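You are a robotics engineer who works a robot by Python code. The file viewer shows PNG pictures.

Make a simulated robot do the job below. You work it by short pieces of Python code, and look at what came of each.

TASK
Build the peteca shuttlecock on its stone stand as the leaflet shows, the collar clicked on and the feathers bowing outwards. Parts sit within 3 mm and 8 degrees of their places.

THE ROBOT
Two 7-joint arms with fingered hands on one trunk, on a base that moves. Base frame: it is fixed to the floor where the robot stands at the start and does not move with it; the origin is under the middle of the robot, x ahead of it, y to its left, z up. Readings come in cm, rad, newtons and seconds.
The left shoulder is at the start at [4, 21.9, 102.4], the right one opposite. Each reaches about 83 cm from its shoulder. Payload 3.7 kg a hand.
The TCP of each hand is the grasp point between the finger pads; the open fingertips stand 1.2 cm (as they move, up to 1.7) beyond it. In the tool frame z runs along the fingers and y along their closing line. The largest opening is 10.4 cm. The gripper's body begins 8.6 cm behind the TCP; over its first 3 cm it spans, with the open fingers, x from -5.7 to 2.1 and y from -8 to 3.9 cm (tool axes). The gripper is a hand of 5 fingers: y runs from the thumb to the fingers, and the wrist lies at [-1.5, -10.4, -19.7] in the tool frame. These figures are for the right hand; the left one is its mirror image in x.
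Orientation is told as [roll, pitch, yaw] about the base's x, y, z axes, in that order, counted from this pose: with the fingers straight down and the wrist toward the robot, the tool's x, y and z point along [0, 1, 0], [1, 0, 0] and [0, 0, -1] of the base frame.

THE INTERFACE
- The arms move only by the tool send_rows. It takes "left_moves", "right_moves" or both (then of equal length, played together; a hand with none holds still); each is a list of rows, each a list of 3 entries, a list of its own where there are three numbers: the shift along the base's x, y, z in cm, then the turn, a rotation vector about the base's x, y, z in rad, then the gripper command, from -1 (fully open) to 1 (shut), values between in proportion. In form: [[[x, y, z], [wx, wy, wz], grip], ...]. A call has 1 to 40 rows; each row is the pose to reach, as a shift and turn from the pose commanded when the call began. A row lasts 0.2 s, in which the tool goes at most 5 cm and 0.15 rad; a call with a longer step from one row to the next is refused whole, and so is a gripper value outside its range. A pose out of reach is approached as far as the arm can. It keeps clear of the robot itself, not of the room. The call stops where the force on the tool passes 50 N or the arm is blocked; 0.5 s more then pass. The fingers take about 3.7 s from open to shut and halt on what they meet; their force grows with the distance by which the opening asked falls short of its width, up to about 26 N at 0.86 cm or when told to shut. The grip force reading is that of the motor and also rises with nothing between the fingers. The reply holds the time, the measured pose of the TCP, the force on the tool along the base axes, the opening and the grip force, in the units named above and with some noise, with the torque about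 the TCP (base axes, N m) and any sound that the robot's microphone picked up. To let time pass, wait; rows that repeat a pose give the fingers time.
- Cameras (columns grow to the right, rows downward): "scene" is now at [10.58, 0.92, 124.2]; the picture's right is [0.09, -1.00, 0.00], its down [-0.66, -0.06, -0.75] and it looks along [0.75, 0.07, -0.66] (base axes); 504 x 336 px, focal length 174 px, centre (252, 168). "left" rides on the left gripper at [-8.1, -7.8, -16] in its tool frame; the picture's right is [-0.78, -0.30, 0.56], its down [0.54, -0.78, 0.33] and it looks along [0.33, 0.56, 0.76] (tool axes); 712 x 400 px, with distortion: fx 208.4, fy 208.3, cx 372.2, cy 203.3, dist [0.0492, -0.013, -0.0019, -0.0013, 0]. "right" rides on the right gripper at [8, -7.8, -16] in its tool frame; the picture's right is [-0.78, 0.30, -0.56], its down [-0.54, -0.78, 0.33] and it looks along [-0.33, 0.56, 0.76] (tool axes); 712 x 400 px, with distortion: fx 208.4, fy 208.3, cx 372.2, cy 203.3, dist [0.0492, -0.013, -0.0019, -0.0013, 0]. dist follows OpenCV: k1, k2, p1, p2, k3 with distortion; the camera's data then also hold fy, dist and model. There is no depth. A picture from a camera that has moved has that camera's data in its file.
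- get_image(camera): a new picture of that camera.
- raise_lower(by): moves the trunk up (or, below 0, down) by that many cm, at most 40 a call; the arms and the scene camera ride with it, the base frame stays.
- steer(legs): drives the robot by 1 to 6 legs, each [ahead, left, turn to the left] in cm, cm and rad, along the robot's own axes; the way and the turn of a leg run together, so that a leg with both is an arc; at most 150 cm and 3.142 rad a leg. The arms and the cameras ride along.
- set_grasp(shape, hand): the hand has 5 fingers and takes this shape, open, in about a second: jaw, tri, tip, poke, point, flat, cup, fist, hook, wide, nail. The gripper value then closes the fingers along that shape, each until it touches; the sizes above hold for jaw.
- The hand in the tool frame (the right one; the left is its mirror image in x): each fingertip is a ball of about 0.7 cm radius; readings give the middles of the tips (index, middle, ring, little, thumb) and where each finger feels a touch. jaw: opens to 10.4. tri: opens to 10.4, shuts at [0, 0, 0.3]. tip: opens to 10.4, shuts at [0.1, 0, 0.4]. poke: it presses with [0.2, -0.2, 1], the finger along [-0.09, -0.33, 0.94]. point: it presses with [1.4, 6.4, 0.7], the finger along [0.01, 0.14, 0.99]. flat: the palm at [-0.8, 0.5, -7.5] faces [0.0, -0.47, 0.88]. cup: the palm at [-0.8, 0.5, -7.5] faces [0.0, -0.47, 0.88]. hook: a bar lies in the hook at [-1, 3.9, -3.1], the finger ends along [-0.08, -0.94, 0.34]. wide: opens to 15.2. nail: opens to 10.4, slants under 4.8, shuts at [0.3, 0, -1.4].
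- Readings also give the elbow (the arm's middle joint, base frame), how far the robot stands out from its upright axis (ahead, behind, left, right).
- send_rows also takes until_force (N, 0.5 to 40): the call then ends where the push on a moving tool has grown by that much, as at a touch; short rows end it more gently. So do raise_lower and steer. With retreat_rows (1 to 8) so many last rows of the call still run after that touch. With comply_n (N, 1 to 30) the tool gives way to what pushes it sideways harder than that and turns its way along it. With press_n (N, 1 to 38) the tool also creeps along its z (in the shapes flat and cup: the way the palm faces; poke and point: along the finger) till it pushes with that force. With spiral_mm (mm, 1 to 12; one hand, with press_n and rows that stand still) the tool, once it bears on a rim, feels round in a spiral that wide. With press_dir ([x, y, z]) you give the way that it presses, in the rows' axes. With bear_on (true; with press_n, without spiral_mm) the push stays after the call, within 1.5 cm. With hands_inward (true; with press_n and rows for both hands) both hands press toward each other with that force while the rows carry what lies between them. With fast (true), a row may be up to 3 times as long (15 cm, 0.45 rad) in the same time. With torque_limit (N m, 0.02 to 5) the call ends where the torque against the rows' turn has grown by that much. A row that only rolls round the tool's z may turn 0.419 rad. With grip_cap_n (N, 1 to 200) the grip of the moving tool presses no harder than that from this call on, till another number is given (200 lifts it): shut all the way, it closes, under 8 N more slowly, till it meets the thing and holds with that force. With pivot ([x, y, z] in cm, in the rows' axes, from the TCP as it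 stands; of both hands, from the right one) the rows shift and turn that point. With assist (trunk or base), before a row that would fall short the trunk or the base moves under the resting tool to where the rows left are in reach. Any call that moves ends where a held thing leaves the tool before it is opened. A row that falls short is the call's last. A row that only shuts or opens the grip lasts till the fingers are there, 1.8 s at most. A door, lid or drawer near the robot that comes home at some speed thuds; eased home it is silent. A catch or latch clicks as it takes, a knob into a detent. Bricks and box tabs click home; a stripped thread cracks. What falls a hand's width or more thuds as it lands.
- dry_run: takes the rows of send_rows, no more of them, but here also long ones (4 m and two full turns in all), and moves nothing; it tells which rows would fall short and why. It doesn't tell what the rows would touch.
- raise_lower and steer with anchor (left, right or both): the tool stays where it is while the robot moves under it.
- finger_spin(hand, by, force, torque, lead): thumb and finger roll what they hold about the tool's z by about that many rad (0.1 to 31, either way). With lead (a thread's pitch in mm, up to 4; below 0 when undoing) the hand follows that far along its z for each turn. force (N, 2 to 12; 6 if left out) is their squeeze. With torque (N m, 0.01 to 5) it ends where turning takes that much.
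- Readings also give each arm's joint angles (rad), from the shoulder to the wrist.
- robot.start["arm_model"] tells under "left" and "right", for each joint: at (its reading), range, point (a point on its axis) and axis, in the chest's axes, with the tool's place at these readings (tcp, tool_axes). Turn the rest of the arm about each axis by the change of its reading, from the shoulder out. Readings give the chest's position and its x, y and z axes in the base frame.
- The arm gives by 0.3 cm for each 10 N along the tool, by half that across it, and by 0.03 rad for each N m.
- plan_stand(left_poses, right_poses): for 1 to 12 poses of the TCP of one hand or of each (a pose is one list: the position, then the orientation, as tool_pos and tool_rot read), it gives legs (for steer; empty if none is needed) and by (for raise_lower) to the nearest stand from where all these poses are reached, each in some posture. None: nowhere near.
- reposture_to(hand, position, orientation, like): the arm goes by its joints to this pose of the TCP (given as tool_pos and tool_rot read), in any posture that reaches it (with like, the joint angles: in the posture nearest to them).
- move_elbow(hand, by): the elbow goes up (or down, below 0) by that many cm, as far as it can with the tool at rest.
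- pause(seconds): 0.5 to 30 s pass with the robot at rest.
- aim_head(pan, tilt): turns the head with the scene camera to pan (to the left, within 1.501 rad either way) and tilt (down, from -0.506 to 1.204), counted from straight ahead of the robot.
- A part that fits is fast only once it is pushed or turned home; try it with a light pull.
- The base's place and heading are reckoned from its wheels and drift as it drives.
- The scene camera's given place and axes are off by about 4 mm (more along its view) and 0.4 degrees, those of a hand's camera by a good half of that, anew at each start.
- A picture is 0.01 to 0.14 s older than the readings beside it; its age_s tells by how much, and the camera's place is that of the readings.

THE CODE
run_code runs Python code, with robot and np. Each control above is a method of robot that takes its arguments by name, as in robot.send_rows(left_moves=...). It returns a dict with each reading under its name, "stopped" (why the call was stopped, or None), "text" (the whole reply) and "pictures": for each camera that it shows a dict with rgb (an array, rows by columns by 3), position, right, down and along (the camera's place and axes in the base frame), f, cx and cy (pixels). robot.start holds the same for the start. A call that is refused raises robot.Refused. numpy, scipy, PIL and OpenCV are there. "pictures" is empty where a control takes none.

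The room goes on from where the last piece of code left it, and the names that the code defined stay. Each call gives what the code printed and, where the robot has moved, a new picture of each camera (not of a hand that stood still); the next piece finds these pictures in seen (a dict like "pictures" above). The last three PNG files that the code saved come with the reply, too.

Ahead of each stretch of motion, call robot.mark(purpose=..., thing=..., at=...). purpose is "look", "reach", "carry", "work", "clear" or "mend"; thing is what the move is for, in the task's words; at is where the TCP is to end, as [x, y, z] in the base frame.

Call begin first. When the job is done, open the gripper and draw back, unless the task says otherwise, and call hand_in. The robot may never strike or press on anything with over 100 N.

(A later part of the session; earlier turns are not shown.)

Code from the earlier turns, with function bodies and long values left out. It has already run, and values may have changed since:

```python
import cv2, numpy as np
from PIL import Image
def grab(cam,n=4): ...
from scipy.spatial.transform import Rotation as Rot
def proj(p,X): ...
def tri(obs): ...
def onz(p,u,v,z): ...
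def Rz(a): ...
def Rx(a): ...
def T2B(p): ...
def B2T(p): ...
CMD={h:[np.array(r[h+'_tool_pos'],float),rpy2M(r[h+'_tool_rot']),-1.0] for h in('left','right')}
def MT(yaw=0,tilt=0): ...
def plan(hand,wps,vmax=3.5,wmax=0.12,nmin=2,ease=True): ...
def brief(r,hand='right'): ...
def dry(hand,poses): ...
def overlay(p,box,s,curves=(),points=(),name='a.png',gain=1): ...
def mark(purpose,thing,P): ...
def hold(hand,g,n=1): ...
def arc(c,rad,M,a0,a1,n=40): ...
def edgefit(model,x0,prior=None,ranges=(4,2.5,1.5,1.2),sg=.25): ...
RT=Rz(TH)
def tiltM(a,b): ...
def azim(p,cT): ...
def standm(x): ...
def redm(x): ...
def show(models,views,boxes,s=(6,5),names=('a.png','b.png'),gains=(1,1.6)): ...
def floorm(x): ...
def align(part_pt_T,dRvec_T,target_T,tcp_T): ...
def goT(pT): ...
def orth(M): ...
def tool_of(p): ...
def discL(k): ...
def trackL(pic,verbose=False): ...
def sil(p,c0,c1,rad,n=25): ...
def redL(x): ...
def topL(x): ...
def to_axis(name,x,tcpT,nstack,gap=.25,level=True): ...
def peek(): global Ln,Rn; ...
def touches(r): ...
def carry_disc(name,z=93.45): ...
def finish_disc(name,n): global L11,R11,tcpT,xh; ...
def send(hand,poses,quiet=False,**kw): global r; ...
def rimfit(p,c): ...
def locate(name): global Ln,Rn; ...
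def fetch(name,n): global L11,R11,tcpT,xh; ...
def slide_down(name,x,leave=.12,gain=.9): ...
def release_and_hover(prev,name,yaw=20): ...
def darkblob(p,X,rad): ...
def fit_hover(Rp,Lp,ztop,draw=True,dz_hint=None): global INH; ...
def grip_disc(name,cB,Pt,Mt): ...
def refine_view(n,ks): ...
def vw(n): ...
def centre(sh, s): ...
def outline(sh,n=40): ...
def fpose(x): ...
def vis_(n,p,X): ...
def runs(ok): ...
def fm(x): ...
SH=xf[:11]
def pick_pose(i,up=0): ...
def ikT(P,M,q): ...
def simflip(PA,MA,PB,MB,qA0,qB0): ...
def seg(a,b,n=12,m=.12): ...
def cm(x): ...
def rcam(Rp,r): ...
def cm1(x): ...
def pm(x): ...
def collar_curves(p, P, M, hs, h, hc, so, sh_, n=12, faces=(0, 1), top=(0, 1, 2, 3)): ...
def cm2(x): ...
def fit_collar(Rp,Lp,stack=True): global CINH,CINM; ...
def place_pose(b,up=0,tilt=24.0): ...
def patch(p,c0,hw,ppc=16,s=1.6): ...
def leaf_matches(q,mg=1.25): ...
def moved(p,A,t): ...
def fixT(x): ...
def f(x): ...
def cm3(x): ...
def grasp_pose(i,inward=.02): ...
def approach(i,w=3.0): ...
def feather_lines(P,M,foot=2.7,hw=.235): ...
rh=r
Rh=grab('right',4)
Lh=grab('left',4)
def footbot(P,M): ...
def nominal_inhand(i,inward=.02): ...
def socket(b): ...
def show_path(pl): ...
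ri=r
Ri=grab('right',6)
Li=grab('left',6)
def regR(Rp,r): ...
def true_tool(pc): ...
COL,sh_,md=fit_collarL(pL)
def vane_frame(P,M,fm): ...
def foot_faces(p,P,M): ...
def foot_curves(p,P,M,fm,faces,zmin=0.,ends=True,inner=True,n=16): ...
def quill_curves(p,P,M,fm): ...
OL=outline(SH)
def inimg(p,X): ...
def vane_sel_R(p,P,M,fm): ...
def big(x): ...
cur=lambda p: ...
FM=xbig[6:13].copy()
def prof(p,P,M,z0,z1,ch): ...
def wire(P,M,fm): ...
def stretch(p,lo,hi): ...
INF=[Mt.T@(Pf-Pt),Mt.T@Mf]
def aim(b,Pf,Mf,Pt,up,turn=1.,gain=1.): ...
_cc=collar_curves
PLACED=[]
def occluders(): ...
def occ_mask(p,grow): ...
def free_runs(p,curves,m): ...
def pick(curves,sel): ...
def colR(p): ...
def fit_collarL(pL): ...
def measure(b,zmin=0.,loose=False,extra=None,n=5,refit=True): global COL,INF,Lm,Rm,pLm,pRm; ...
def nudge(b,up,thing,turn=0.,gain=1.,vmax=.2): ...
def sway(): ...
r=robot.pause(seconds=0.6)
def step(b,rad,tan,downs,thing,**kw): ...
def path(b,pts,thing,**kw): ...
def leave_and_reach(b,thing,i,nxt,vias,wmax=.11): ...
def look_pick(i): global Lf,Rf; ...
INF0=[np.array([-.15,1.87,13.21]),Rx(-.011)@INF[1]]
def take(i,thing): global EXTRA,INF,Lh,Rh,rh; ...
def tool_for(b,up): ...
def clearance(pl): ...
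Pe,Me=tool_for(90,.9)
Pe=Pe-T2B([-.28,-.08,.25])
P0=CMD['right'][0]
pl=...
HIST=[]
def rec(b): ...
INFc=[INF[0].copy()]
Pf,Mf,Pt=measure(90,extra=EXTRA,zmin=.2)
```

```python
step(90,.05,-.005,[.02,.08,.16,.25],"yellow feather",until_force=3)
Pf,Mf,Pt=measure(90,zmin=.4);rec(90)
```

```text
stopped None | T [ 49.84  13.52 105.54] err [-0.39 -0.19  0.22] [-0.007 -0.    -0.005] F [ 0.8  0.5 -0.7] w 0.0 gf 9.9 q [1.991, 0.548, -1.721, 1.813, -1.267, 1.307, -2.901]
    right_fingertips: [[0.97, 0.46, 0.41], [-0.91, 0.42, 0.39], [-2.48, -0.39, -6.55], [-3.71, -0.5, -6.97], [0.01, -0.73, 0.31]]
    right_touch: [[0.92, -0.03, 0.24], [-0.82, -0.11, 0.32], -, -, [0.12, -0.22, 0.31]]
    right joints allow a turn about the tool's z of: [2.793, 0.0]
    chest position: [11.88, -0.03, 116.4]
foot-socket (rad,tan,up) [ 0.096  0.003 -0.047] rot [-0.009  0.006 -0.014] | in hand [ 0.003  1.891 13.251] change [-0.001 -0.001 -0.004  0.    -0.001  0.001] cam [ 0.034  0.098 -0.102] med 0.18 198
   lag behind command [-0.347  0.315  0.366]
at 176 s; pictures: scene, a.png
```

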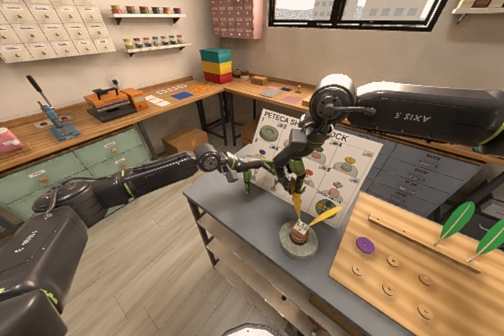

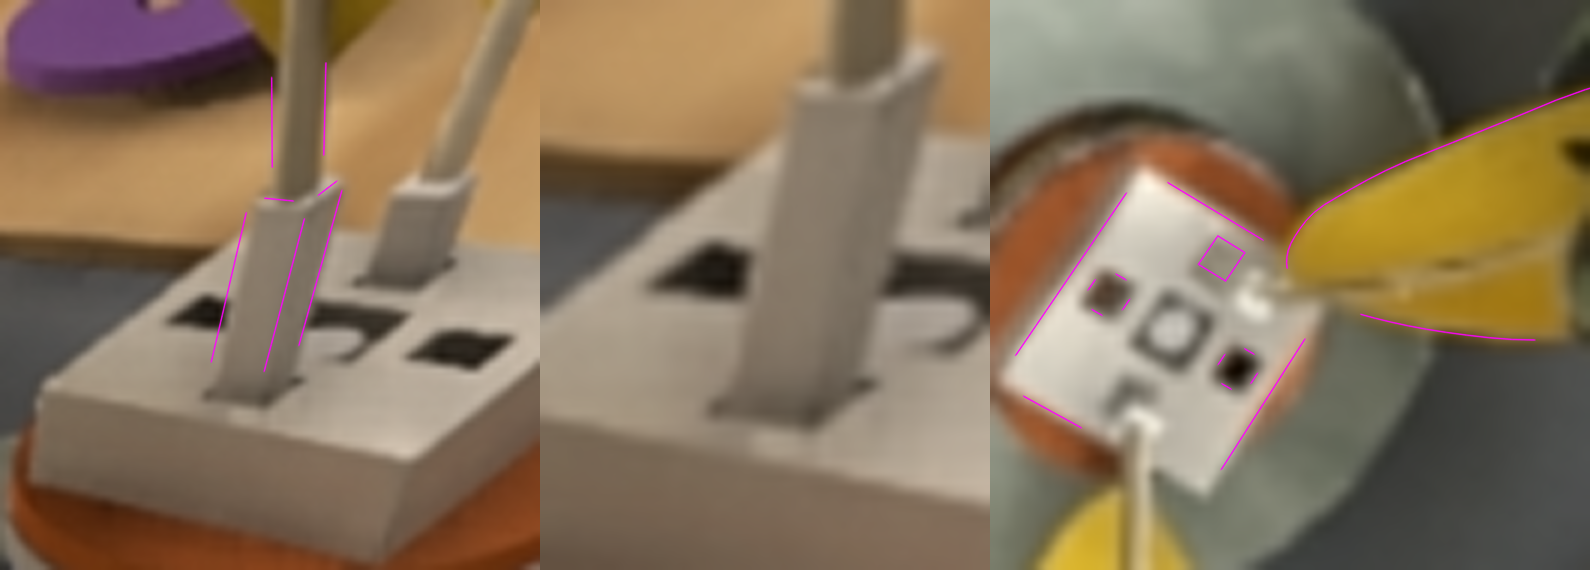

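```python
step(90,-.03,0,[.08,.18,.3,.45,.62,.82,1.02,1.22,1.4,1.54,1.66,1.76,1.84],"yellow feather",until_force=3.5)
Pf,Mf,Pt=measure(90,zmin=1.75)
```

```text
stopped stopped in row 13 (right hand): the force on the tool changed by as much as was asked; the commanded pose now lies on the row's line, as far along as the tool got | T [ 49.88  13.57 103.92] err [-0.35 -0.12  0.15] [-0.007 -0.    -0.005] F [1.  0.4 0.1] w 0.0 gf 9.8 q [1.974, 0.546, -1.751, 1.827, -1.292, 1.271, -2.894]
    right_fingertips: [[0.97, 0.46, 0.41], [-0.91, 0.42, 0.39], [-2.48, -0.39, -6.55], [-3.71, -0.5, -6.97], [0.01, -0.73, 0.31]]
    right_touch: [[0.95, -0.05, 0.27], [-0.82, -0.11, 0.26], -, -, [0.0, -0.19, 0.31]]
    right joints allow a turn about the tool's z of: [2.793, 0.0]
    chest position: [11.88, -0.03, 116.44]
    stopped in row 13 (right hand): the force on the tool changed by as much as was asked; the commanded pose now lies on the row's line, as far along as the tool got
foot-socket (rad,tan,up) [ 0.041  0.031 -1.69 ] rot [-0.005  0.015 -0.016] | in hand [ 0.087  1.745 13.273] change [ 0.004 -0.012  0.003  0.01   0.006 -0.001] cam [ 0.001  0.063 -0.05 ] med 0.12 197
at 179 s; pictures: scene, right, a.png
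```

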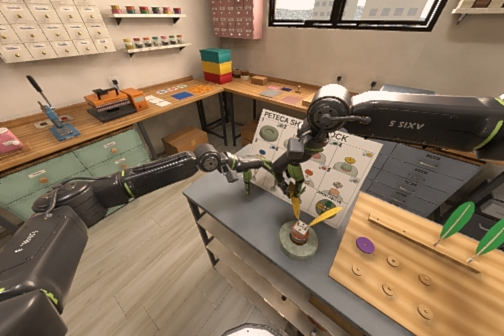

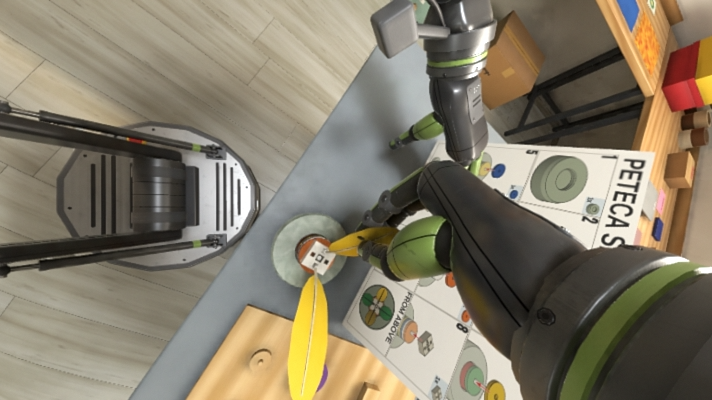

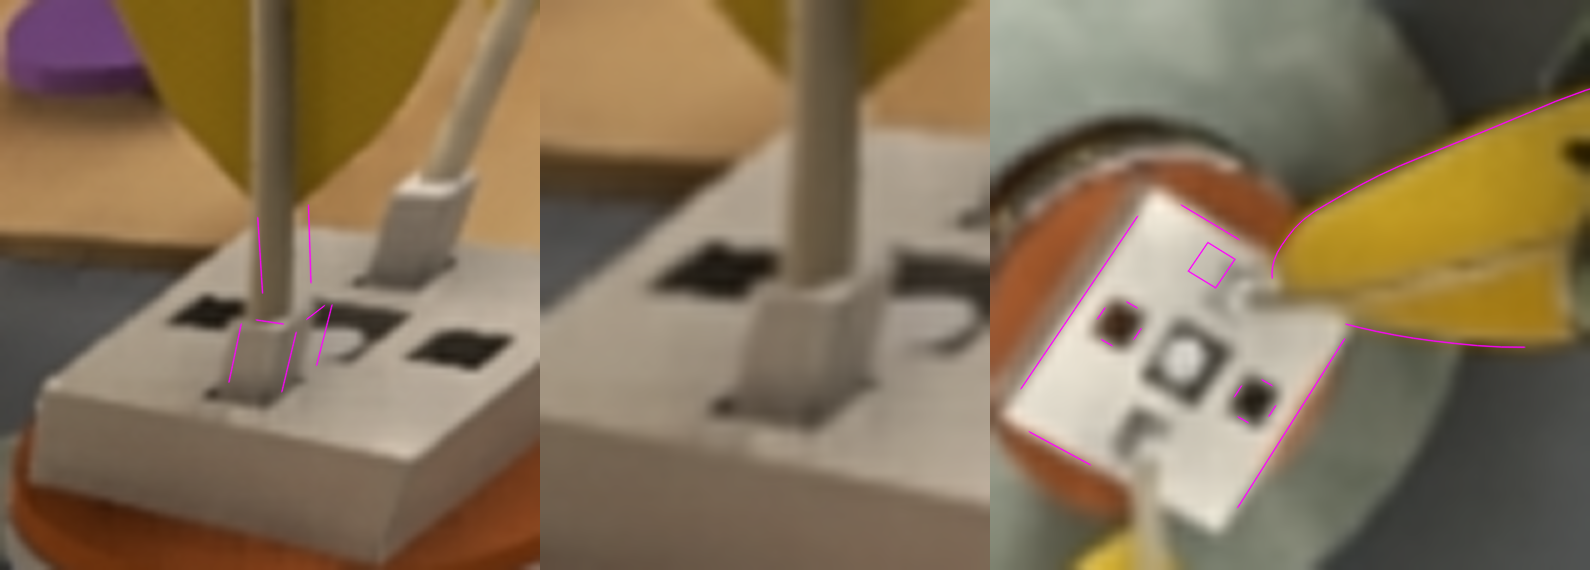

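```python
leave_and_reach(90,"yellow feather",2,"green feather",[(T2B([60,4,112]),MT(50,24),None)])
v=look_pick(2)
```

```text
34
stopped None | T [ 76.78 -24.41  97.75] err [-0.32 -0.08  0.13] [ 0.005  0.006 -0.009] F [-1.   0.8 -1.1] w 1.82 gf 0.0 q [2.063, 1.342, -2.07, 1.363, -1.548, 1.403, -2.587]
    right_fingertips: [[0.79, 1.64, 0.28], [-0.89, 1.57, 0.4], [-2.5, -0.69, -5.53], [-3.61, -0.77, -6.22], [0.03, -1.61, 0.28]]
    right joints allow a turn about the tool's z of: [1.745, -0.175]
    chest position: [11.89, -0.27, 116.39]
vane grasp point in tool [-0.053  0.46   0.148] 0.13140923524135423
at 189 s; pictures: scene, right, b.png
```

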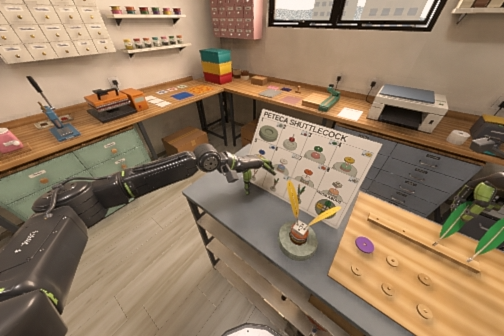

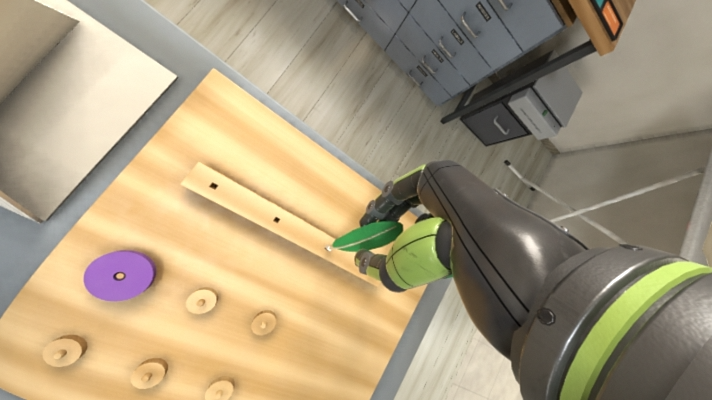

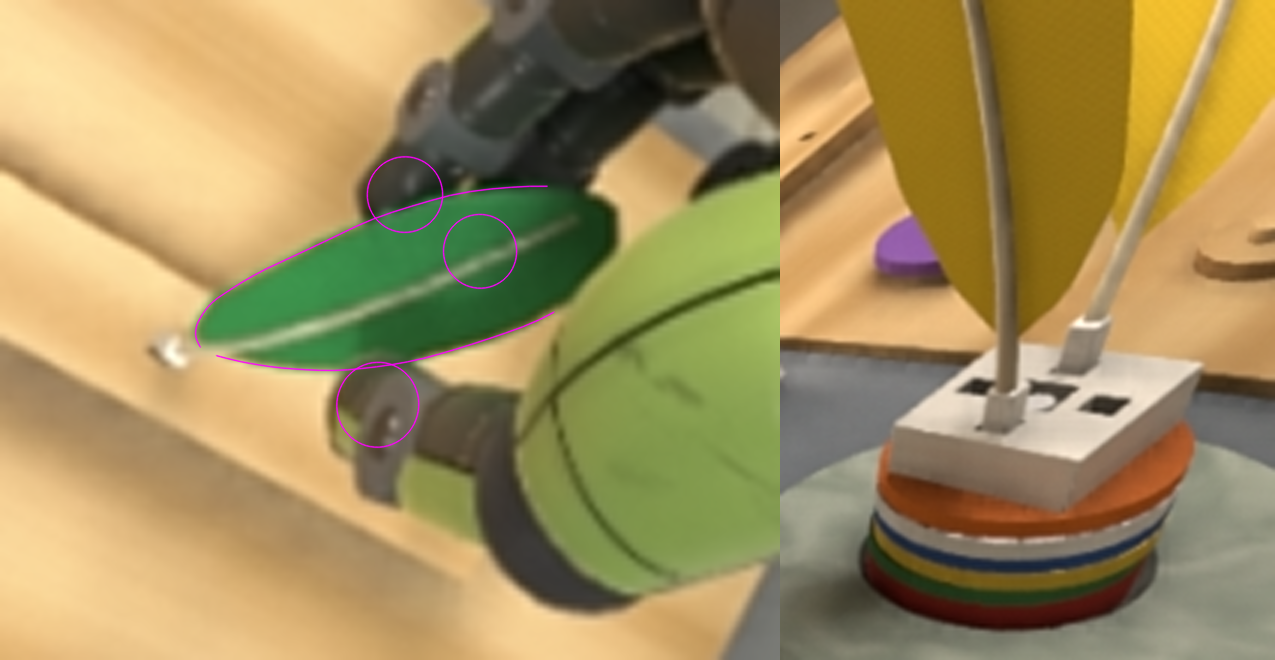

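```python
INF0=[np.array([-.1,1.88,13.05]),Rx(-.005)@Rz(-.0)@INF0[1]]
take(2,"green feather")
Pe,Me=tool_for(0,.8);Pe=Pe-T2B([-.3,-.15,.3])+socket(0)[1]@[2.2,0,0];P0=CMD['right'][0]
pl=plan('right',[(P0+T2B([-6,5,4.5]),None,None),(T2B([60,0,108]),Me,None),(Pe+T2B([1.2,-1.5,.6]),Me,None),(Pe,Me,None)],vmax=2.7,wmax=.1)
dry('right',pl);print(clearance(pl).round(1)[::2])
```

```text
stopped None | T [ 76.78 -24.41  97.74] err [-0.31 -0.08  0.12] [ 0.005  0.006 -0.009] F [ 0.6 -0.2 -0.8] w 0.07 gf 10.1 q [2.063, 1.342, -2.07, 1.363, -1.548, 1.403, -2.587]
    right_mean force: [0.01, 0.04, 0.17]
    right_fingertips: [[0.78, 0.6, 0.38], [-0.91, 0.52, 0.42], [-2.5, -0.66, -5.86], [-3.59, -0.8, -6.44], [0.05, -0.7, 0.19]]
    right_touch: [[0.84, 0.03, 0.44], [-0.78, -0.07, 0.34], -, -, [0.01, -0.19, 0.24]]
    right joints allow a turn about the tool's z of: [1.745, -0.175]
    chest position: [11.9, -0.27, 116.39]
stopped None | T [ 76.59 -24.41 100.78] err [-0.51 -0.08  0.16] [ 0.005  0.008 -0.009] F [-0.5  0.5  0. ] w 0.0 gf 9.6 q [2.107, 1.33, -2.032, 1.344, -1.55, 1.485, -2.597]
    right_fingertips: [[0.86, 0.55, 0.42], [-0.8, 0.43, 0.36], [-2.4, -0.52, -6.58], [-3.64, -0.58, -7.01], [-0.02, -0.73, 0.28]]
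    right_touch: [[0.95, 0.1, 0.36], [-0.8, -0.12, 0.36], -, -, [0.02, -0.19, 0.25]]
    right joints allow a turn about the tool's z of: [1.571, -0.349]
    chest position: [11.89, -0.26, 116.39]
in hand [-0.337  1.551 13.096] [ 0.015 -0.02   0.008  0.023 -0.01   0.074 -0.15  -0.08 ] 0.16047533085328386
18 rows: every row is in reach
right fingertips at the last pose, as now bent (base frame): [[53.0, 21.9, 105.6], [53.3, 20.3, 105.6], [55.4, 18.8, 112.2], [55.9, 17.6, 112.7], [52.1, 20.7, 106.1]]
min clearance: feather, hand, leaflet [ 3.346  4.993 10.657]
[[ 36.   33.7  99.   72.3 -24.3  88.6]
 [ 32.3  30.5  99.   69.6 -22.3  90.9]
 [ 27.1  25.9  99.   66.2 -18.8  92.9]
 [ 21.9  21.1  99.   63.3 -14.6  93.9]
 [ 16.7  16.3  99.   60.9  -9.9  94.6]
 [ 11.8  11.5  99.   58.8  -5.1  95. ]
 [  7.6   7.7  10.9  57.   -0.1  95.2]
 [  4.5   6.2  11.8  55.6   4.9  94.5]
 [  3.6   5.4  12.9  53.9   8.4  93.5]]
at 192 s; pictures: scene, right, b.png
```

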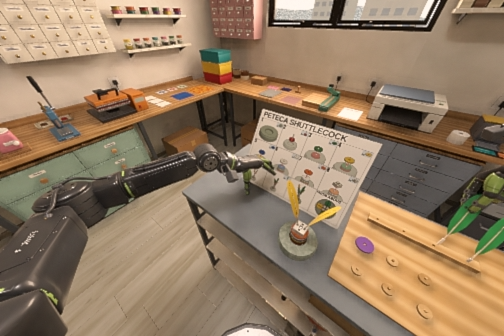

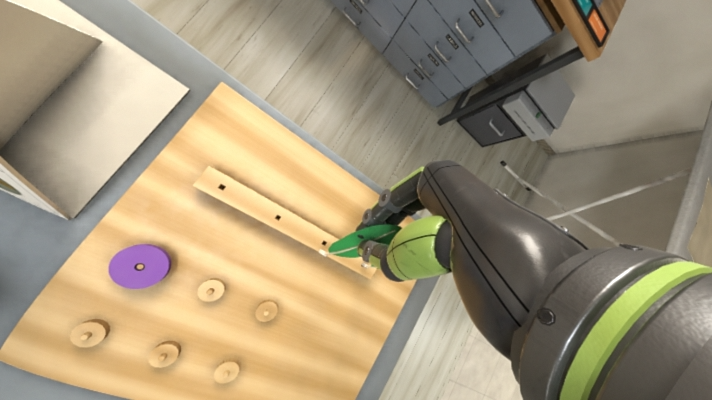

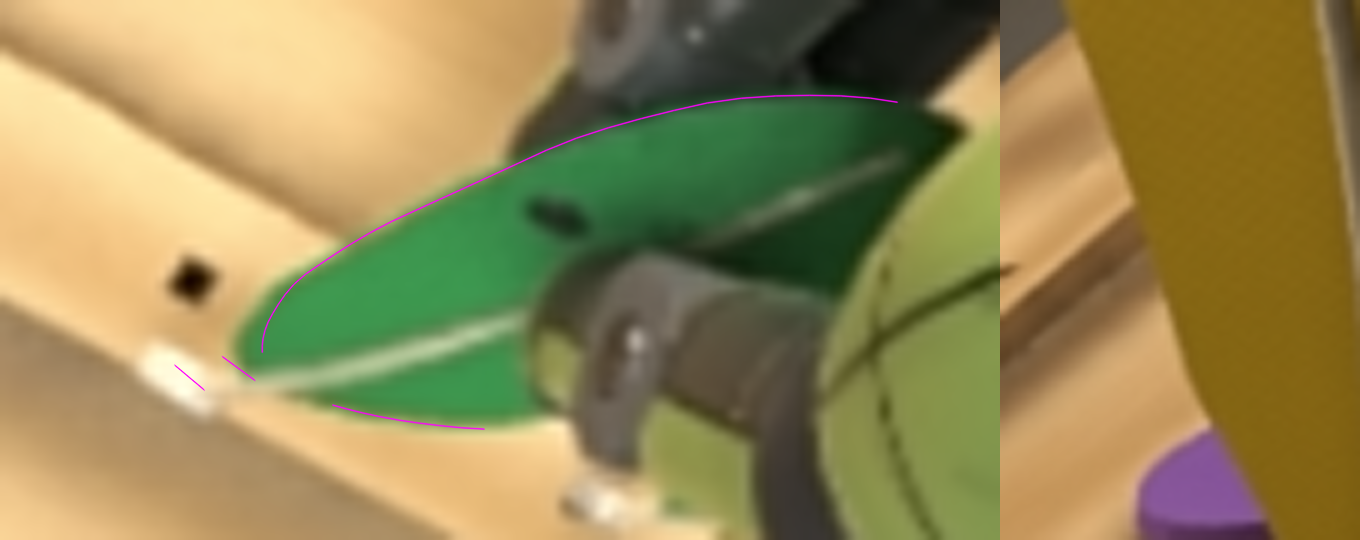

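```python
def fit_inhand():
    global INF
    pRh,Pth,Mth=EXTRA;g0=np.array([0,0,.35]);best=None
    for rx in(-.03,0,.03,.06,.09):
        base=[g0+Rx(rx)@(INF0[0]-g0),Rx(rx)@INF0[1]]
        def ps(x):
            dR=Rot.from_rotvec(x[3:6]).as_matrix();return g0+dR@(base[0]-g0)+x[:3],dR@base[1]
        P,M=Pth+Mth@base[0],Mth@base[1];sR=vane_sel_R(pRh,P,M,FM);fR=foot_faces(pRh,P,M)
        def m(x):
            ph,mh=ps(x);P,M=Pth+Mth@ph,Mth@mh;Pv,Mv=vane_frame(P,M,FM);X=OL@Mv.T+Pv
            return [(pRh,X[j]) for j in sR]+foot_curves(pRh,P,M,FM,fR,ends=False,inner=False,n=6)
        x,sd,md,n=edgefit(m,np.zeros(6),prior=np.array([.08,.05,.05,.04,.04,.03]),ranges=(3,2.2,1.6,1.2,1));tot=sum(len(X) for q,X in m(x))+6;sc=n/tot-md
        print(rx,ps(x)[0],x,round(md,2),n,tot)
        if best is None or sc>best[0]: best=(sc,list(ps(x)),m(x))
    INF=best[1];overlay(pRh,(305,215,405,269),10,[X for q,X in best[2]],name='b.png');print('in hand',INF[0])
fit_inhand()
Pe,Me=tool_for(0,.8);Pe=Pe-T2B([-.3,-.15,.3])+socket(0)[1]@[2.2,0,0];P0=CMD['right'][0]
pl=plan('right',[(P0+T2B([-6,5,4.5]),None,None),(T2B([60,0,108]),Me,None),(Pe+T2B([1.2,-1.5,.6]),Me,None),(Pe,Me,None)],vmax=2.7,wmax=.1)
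dry('right',pl);o=clearance(pl)
```

```text
-0.03 [ 0.004  2.053 13.417] [ 0.46   0.008  0.4    0.024 -0.08  -0.306] 0.22 48 59
0 [-0.318  1.539 13.093] [ 0.018 -0.021  0.004  0.024 -0.009  0.072] 0.17 42 59
0.03 [ 0.088  1.267 13.128] [ 0.17  -0.107  0.013  0.01   0.001 -0.007] 0.14 58 60
0.06 [ 0.151  1.266 13.136] [ 0.075 -0.036  0.014 -0.015  0.016  0.02 ] 0.15 59 60
0.09 [ 0.273  1.047 13.899] [ 0.237  0.009  0.752 -0.024  0.    -0.148] 0.13 45 60
in hand [ 0.151  1.266 13.136]
18 rows: every row is in reach
right fingertips at the last pose, as now bent (base frame): [[53.0, 21.9, 105.6], [53.3, 20.2, 105.6], [55.2, 18.9, 112.4], [55.5, 17.7, 112.9], [52.1, 20.7, 106.1]]
min clearance: feather, hand, leaflet [ 3.346  5.004 10.606]
at 192 s; pictures: scene, b.png
```

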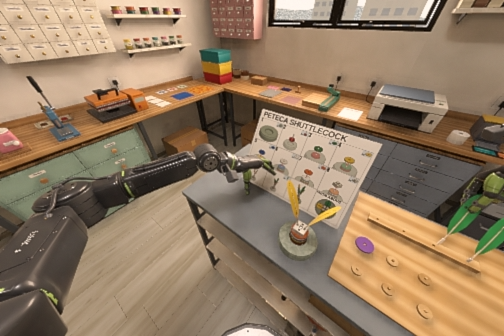

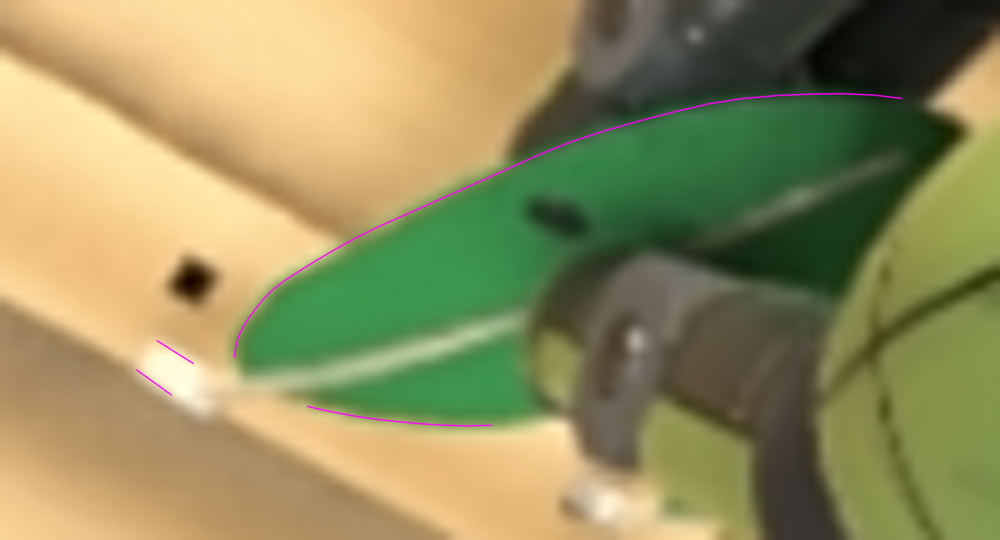

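```python
mark("carry","green feather",Pe);send('right',pl)
Pf,Mf,Pt=measure(0,loose=True)
def bigview(P,M):
    cs=[X for q,X in foot_curves(pLm,P,M,FM,foot_faces(pLm,P,M))+quill_curves(pLm,P,M,FM)]+[X for q,X in _cc(pLm,T2B(COL[:3]),RT@Rz(COL[3]),1.7,1.58,0,1.09,.283)]
    for Pp,Mp in PLACED:
        Pv,Mv=vane_frame(Pp,Mp,FM);X=OL@Mv.T+Pv;cs+=[X[j] for j in runs(inimg(pLm,X))]
    overlay(pLm,(520,20,712,190),6,cs,name='b.png',gain=1.3)
bigview(Pf,Mf)
```

```text
stopped None | T [ 56.15   9.   106.14] err [-0.34  0.03  0.08] [ 0.007  0.01  -0.005] F [ 0.2  0.1 -0.6] w 0.0 gf 9.8 q [2.14, 0.672, -1.885, 1.902, -1.445, 1.508, -1.45]
    right_fingertips: [[0.86, 0.55, 0.42], [-0.8, 0.43, 0.36], [-2.4, -0.52, -6.58], [-3.64, -0.58, -7.01], [-0.02, -0.73, 0.28]]
    right_touch: [[0.92, 0.12, 0.36], [-0.83, -0.1, 0.44], -, -, [0.0, -0.18, 0.39]]
    right joints allow a turn about the tool's z of: [1.745, -1.222]
    chest position: [11.85, -0.03, 116.4]
foot-socket (rad,tan,up) [1.747 0.283 0.875] rot [0.022 0.029 0.004] | in hand [ 0.336  1.013 12.95 ] change [ 0.014 -0.035 -0.203  0.017  0.012 -0.015] cam [0.061 0.12  0.034] med 0.13 216
at 197 s; pictures: scene, right, a.png, b.png
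```

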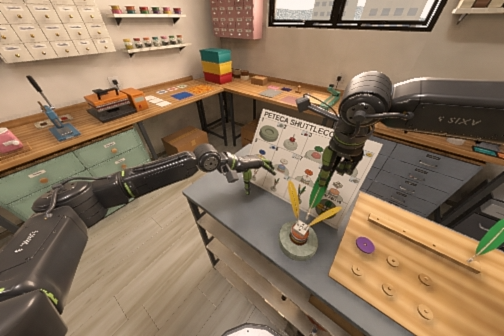

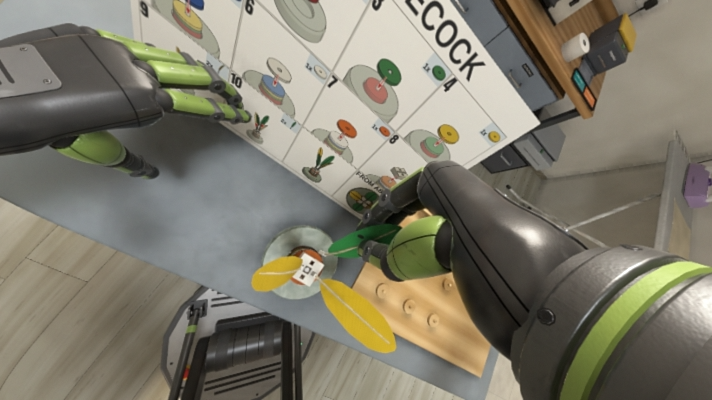

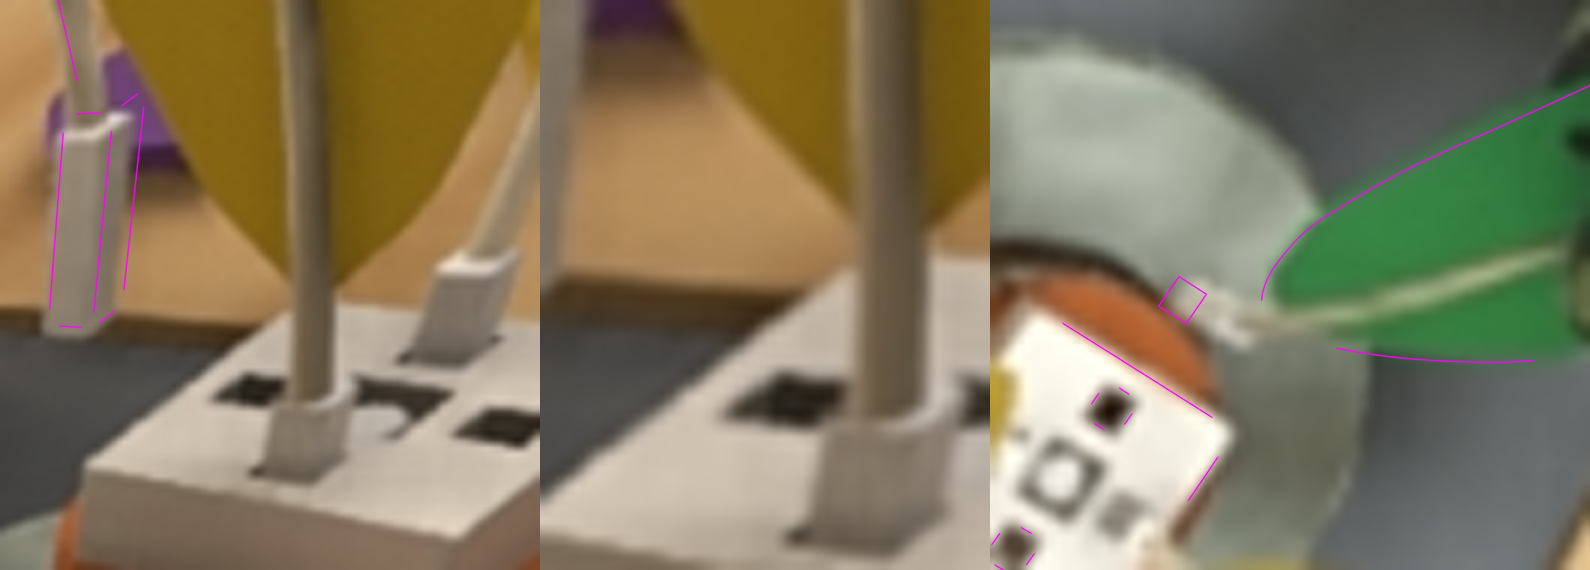

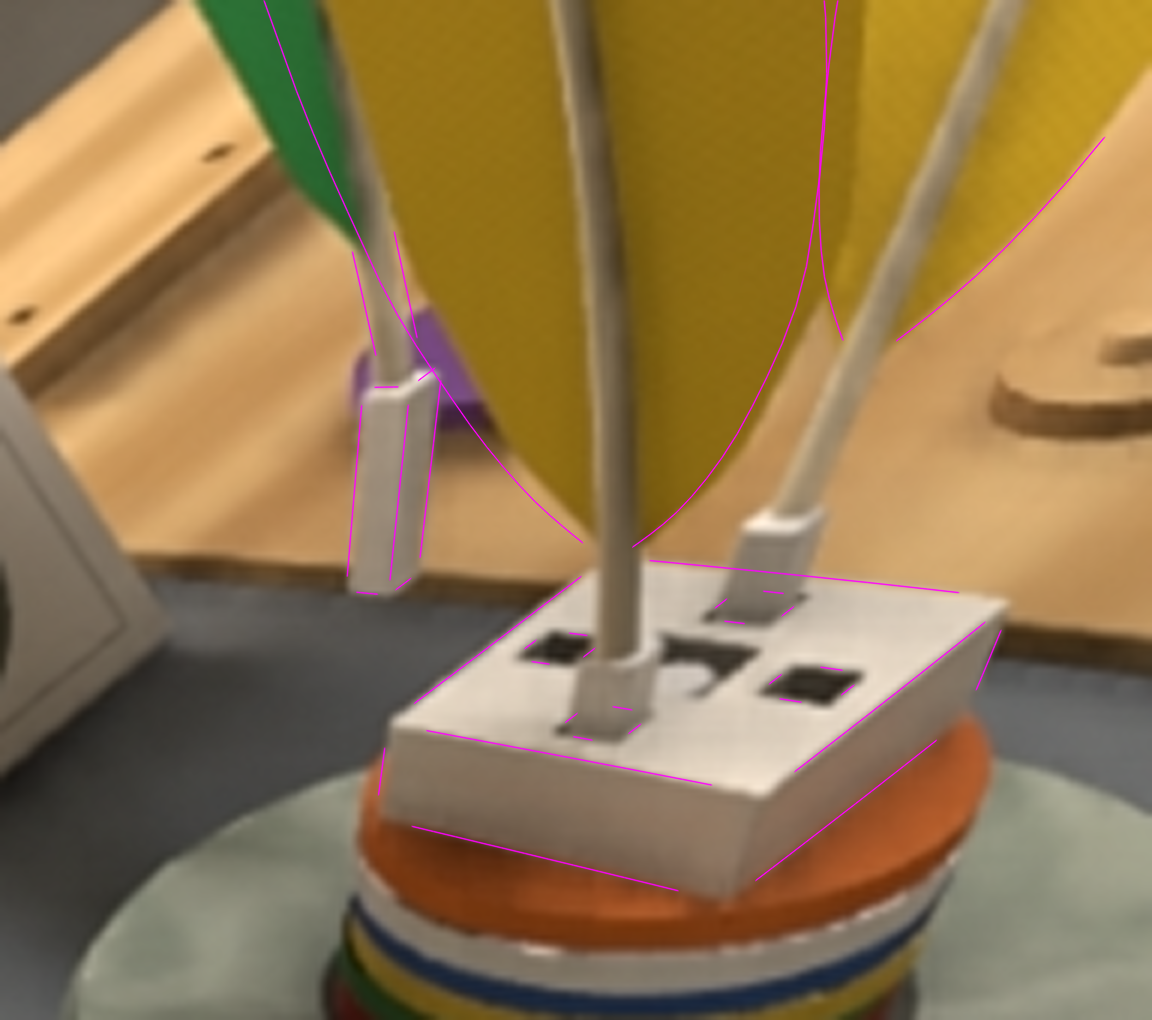

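```python
def fit_placed(k,views):
    P0,M0=PLACED[k];piv=P0+M0[:,2]*.8
    def ps(x): M=M0@Rot.from_rotvec(x[:3]).as_matrix();return piv-.8*M[:,2]+[0,0,x[3]],M
    Pv,Mv=vane_frame(P0,M0,FM);sels=[runs(inimg(p,OL@Mv.T+Pv)&inimg(p,OL@Mv.T+Pv+[0,0,.5])) for p in views]
    def m(x):
        P,M=ps(x);Pv,Mv=vane_frame(P,M,FM);X=OL@Mv.T+Pv
        return [(p,X[j]) for p,s in zip(views,sels) for j in s]+quill_curves(views[0],P,M,FM)
    x,sd,md,n=edgefit(m,np.zeros(4),prior=np.array([.05,.05,.15,.1]),ranges=(7,5,3,2,1.3));PLACED[k]=ps(x);return x,md
print(fit_placed(0,[pLm,pRm]),fit_placed(1,[pLm,pRm]))
INFc=[INF[0].copy()];HIST=[];rec(0)
P,M=aim(0,Pf,Mf,Pt,.3);print(socket(0)[1].T@(P-CMD['right'][0]))
mark("carry","green feather",P);send('right',plan('right',[(P+[0,0,.25],M,None),(P,M,None)],vmax=.45,wmax=.04))
Pf,Mf,Pt=measure(0);rec(0);bigview(Pf,Mf)
```

```text
(array([ 0.008, -0.03 ,  0.034,  0.032]), 0.16423523665660816) (array([-0.01 , -0.033, -0.009, -0.044]), 0.20888751942278966)
   lag behind command [-0.55  -0.046  0.116]
[-2.11 -0.02 -0.48]
stopped None | T [ 53.92   8.79 105.58] err [-0.47 -0.24  0.  ] [ 0.003  0.009 -0.002] F [-0.1  0.3  0.3] w 0.0 gf 9.9 q [2.149, 0.635, -1.883, 1.97, -1.452, 1.529, -1.358]
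    right_fingertips: [[0.86, 0.55, 0.42], [-0.8, 0.43, 0.36], [-2.4, -0.52, -6.58], [-3.64, -0.58, -7.01], [-0.02, -0.73, 0.28]]
    right_touch: [[0.93, 0.13, 0.43], [-0.78, -0.09, 0.32], -, -, [-0.16, -0.22, 0.38]]
    right joints allow a turn about the tool's z of: [2.269, -1.396]
    chest position: [11.84, -0.02, 116.4]
foot-socket (rad,tan,up) [-0.034 -0.183  0.208] rot [-0.007  0.001  0.004] | in hand [ 0.326  0.994 12.954] change [ 0.004 -0.002  0.002  0.001 -0.001  0.001] cam [ 0.03   0.052 -0.001] med 0.1 125
   lag behind command [-0.582 -0.246  0.017]
at 199 s; pictures: scene, right, a.png, b.png
```

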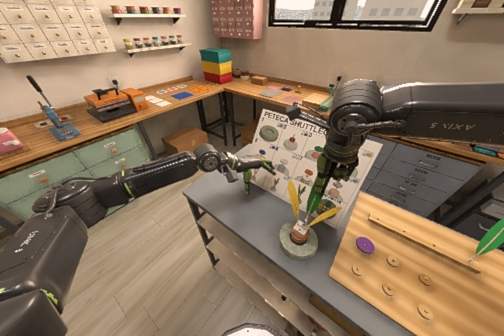

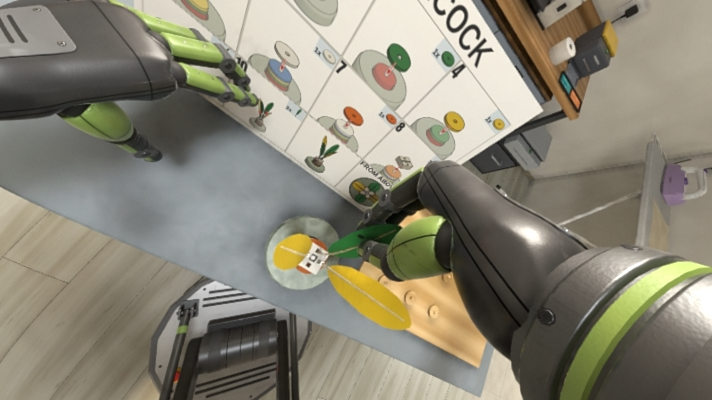

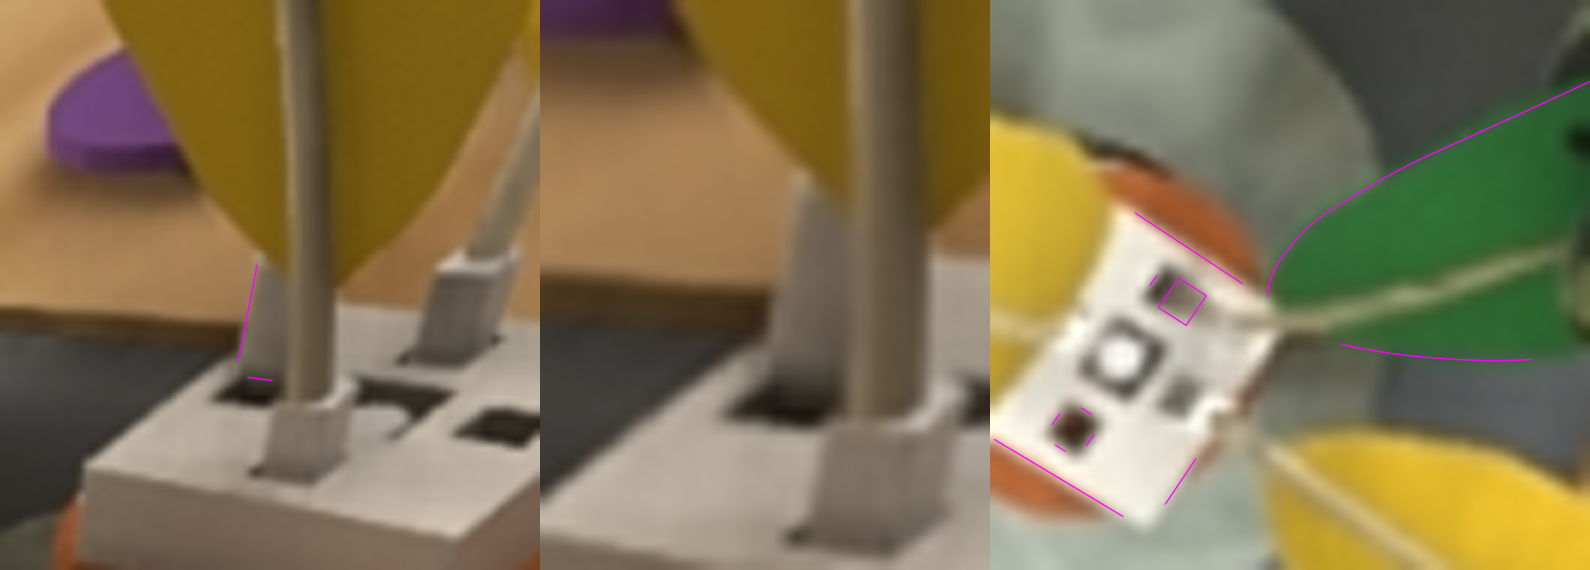

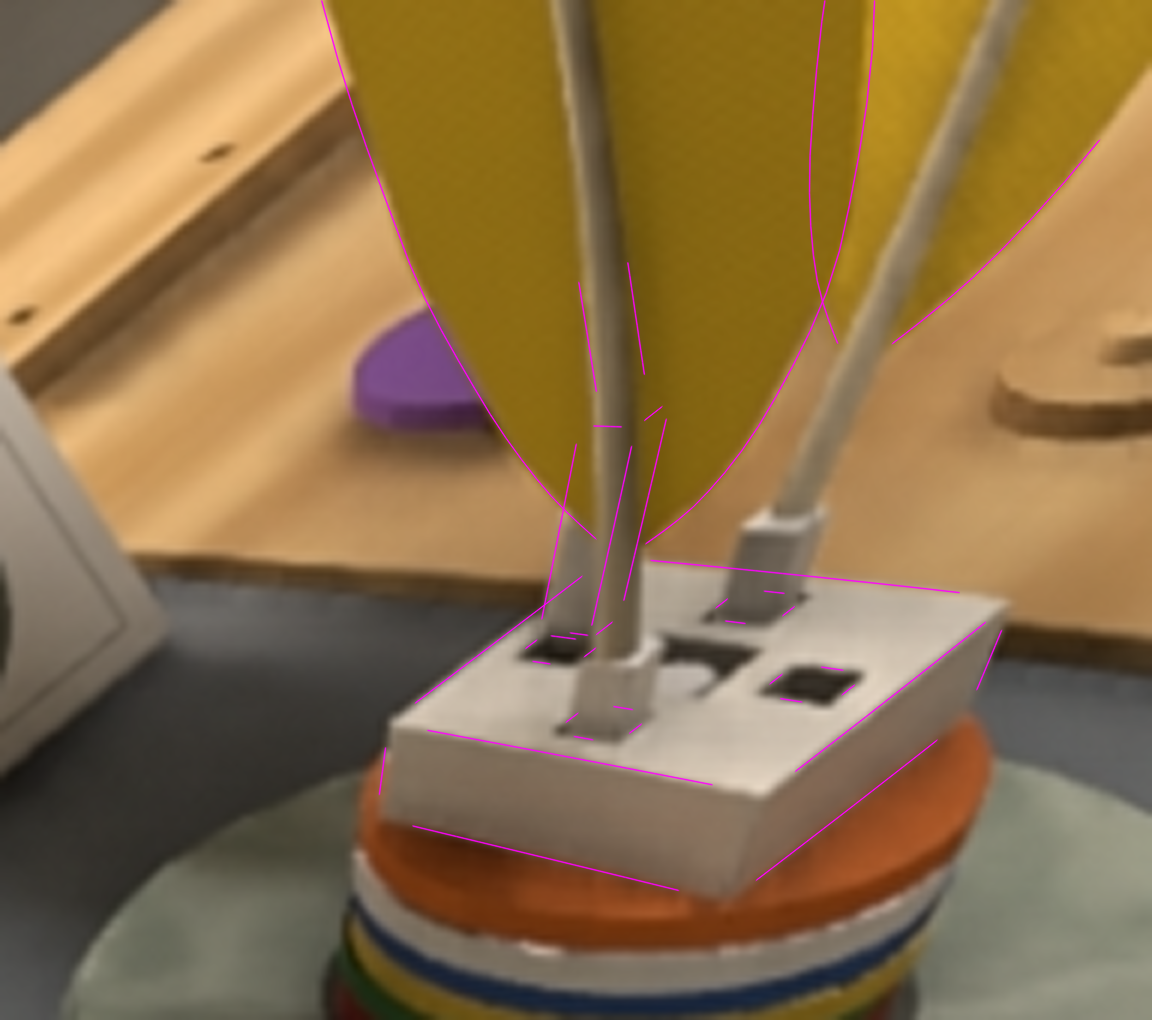

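```python
path(0,[(.025,.15,-.04),(.025,.15,-.13)],"green feather")
Pf,Mf,Pt=measure(0);rec(0)
```

```text
stopped None | T [ 54.06   9.03 105.45] err [-0.35 -0.14  0.  ] [ 0.003  0.006 -0.002] F [0.1 0.1 2.5] w 0.0 gf 10.0 q [2.145, 0.632, -1.883, 1.965, -1.457, 1.527, -1.36]
    right_fingertips: [[0.86, 0.55, 0.42], [-0.8, 0.43, 0.36], [-2.4, -0.52, -6.58], [-3.64, -0.58, -7.01], [-0.02, -0.73, 0.28]]
    right_touch: [[0.87, 0.06, 0.38], [-0.79, -0.18, 0.38], -, -, [-0.04, -0.21, 0.3]]
    right joints allow a turn about the tool's z of: [2.269, -1.396]
    chest position: [11.83, -0.03, 116.4]
foot-socket (rad,tan,up) [-0.04  -0.113  0.136] rot [-0.013  0.006  0.005] | in hand [ 0.251  0.883 12.968] change [-0.002 -0.006  0.004  0.008 -0.006  0.001] cam [0.045 0.145 0.001] med 0.12 130
   lag behind command [-0.623 -0.325  0.075]
at 200 s; pictures: scene, a.png
```

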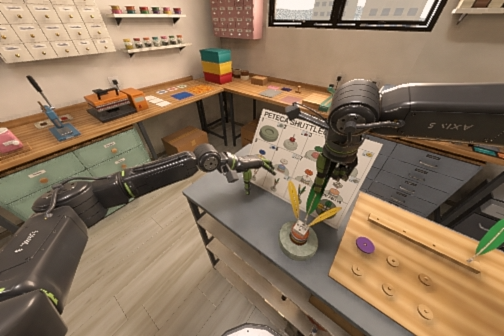

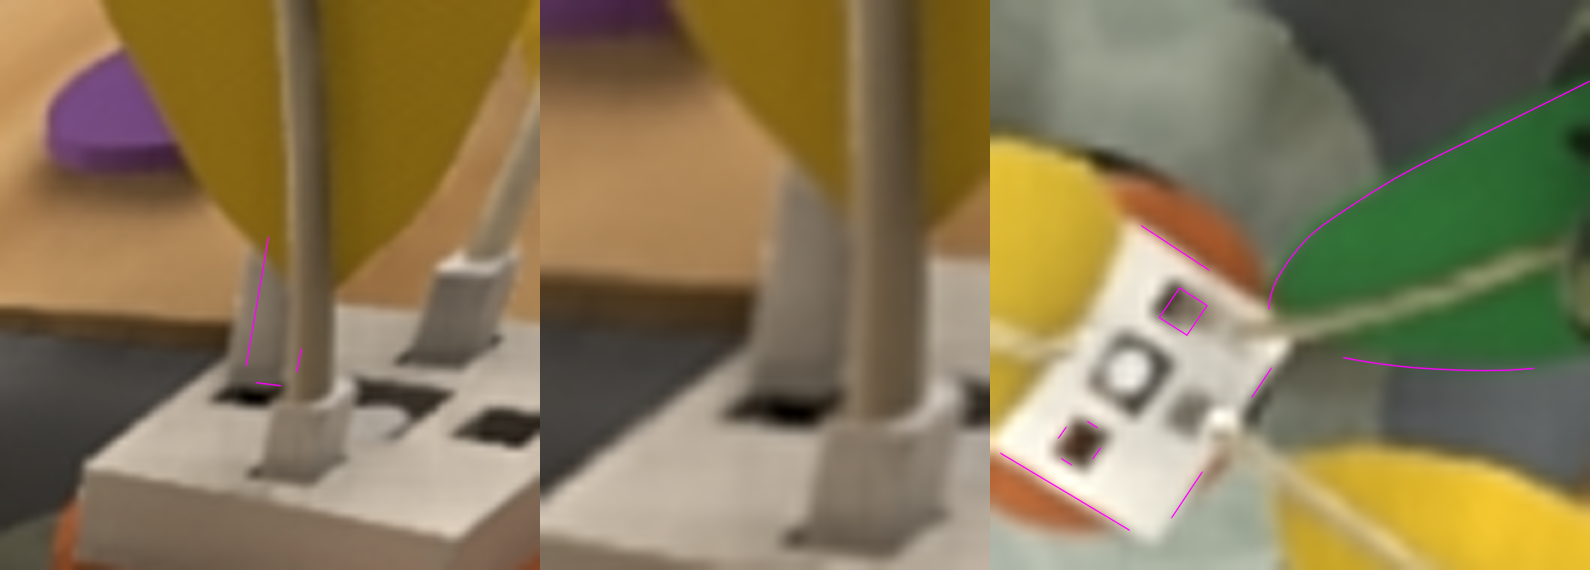

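```python
print(seen.keys())
def footL(b,M,up,P0):
    S_,A=socket(b);mL=occ_mask(pLm,1.5);fL=foot_faces(pLm,P0,M);cur=lambda x:foot_curves(pLm,S_+A@[x[0],x[1],up],M,FM,fL,0,n=26);out=[]
    uv=proj(pLm,P0)[0];x0=(A.T@(onz(pLm,*uv,S_[2]+up)-S_))[:2]
    for d in(-.1,0,.1):
        sel=free_runs(pLm,cur(x0+[d,0]),mL);x,sd,md,n=edgefit(lambda x:pick(cur(x),sel),x0+[d,0],ranges=(2,1.5,1));out.append((n,x,md,pick(cur(x),sel)));print(up,x,round(md,2),n)
    return max(out,key=lambda o:o[0])
o=footL(0,Mf,0,Pf)
a=overlay(pLm,(598,95,634,140),14,name=None,gain=1.5);b=overlay(pLm,(598,95,634,140),14,[X for q,X in o[3]],name=None,gain=1.5);Image.fromarray(np.hstack([a,b])).save('a.png')
ims=[overlay(p,(308,238,348,268),14,name=None) for p in([seen['right']] if 'right' in seen else [])+[Rm]];Image.fromarray(np.hstack(ims)).save('b.png')
with np.printoptions(precision=0):
    print(Rm['rgb'][247:258,314:326].mean(2))
    for p in ([seen['right']] if 'right' in seen else [])+[Rm]: print(p['rgb'][248:260,334:337,0].mean(1))
```

```text
dict_keys(['scene', 'right', 'left'])
numpy/_core/fromnumeric.py:3860: RuntimeWarning: Mean of empty slice.
  return _methods._mean(a, axis=axis, dtype=dtype,
numpy/_core/_methods.py:144: RuntimeWarning: invalid value encountered in scalar divide
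  ret = ret.dtype.type(ret / rcount)
0 [-9.487 17.629] nan 0
0 [ 0.046 -0.275] 0.18 22
0 [ 0.043 -0.273] 0.14 22
[[226. 227. 229. 221. 199. 158. 117.  93.  94.  95.  91.  92.]
 [228. 229. 230. 226. 226. 211. 171. 122. 101.  93.  89.  90.]
 [230. 230. 232. 220. 210. 215. 206. 183. 148. 110.  90.  87.]
 [228. 233. 230. 173. 119. 161. 192. 195. 187. 167. 121.  94.]
 [228. 233. 205. 115.  71. 109. 140. 171. 187. 199. 188. 145.]
 [226. 224. 145.  71.  82. 104. 116. 139. 163. 185. 199. 194.]
 [226. 221. 149. 100. 101. 117. 118. 131. 151. 168. 183. 194.]
 [216. 227. 214. 173. 143. 148. 142. 142. 157. 170. 161. 157.]
 [160. 198. 217. 213. 197. 192. 189. 177. 176. 174. 157. 153.]
 [118. 125. 157. 204. 210. 204. 199. 197. 196. 182. 172. 181.]
 [203. 158.  96. 134. 187. 205. 203. 203. 205. 200. 187. 187.]]
[ 48.  49.  51.  57.  84. 117. 120.  79.  68.  79.  89.  93.]
[ 49.  50.  51.  58.  86. 120. 121.  81.  69.  81.  91.  96.]
at 200 s; pictures: a.png, b.png
```

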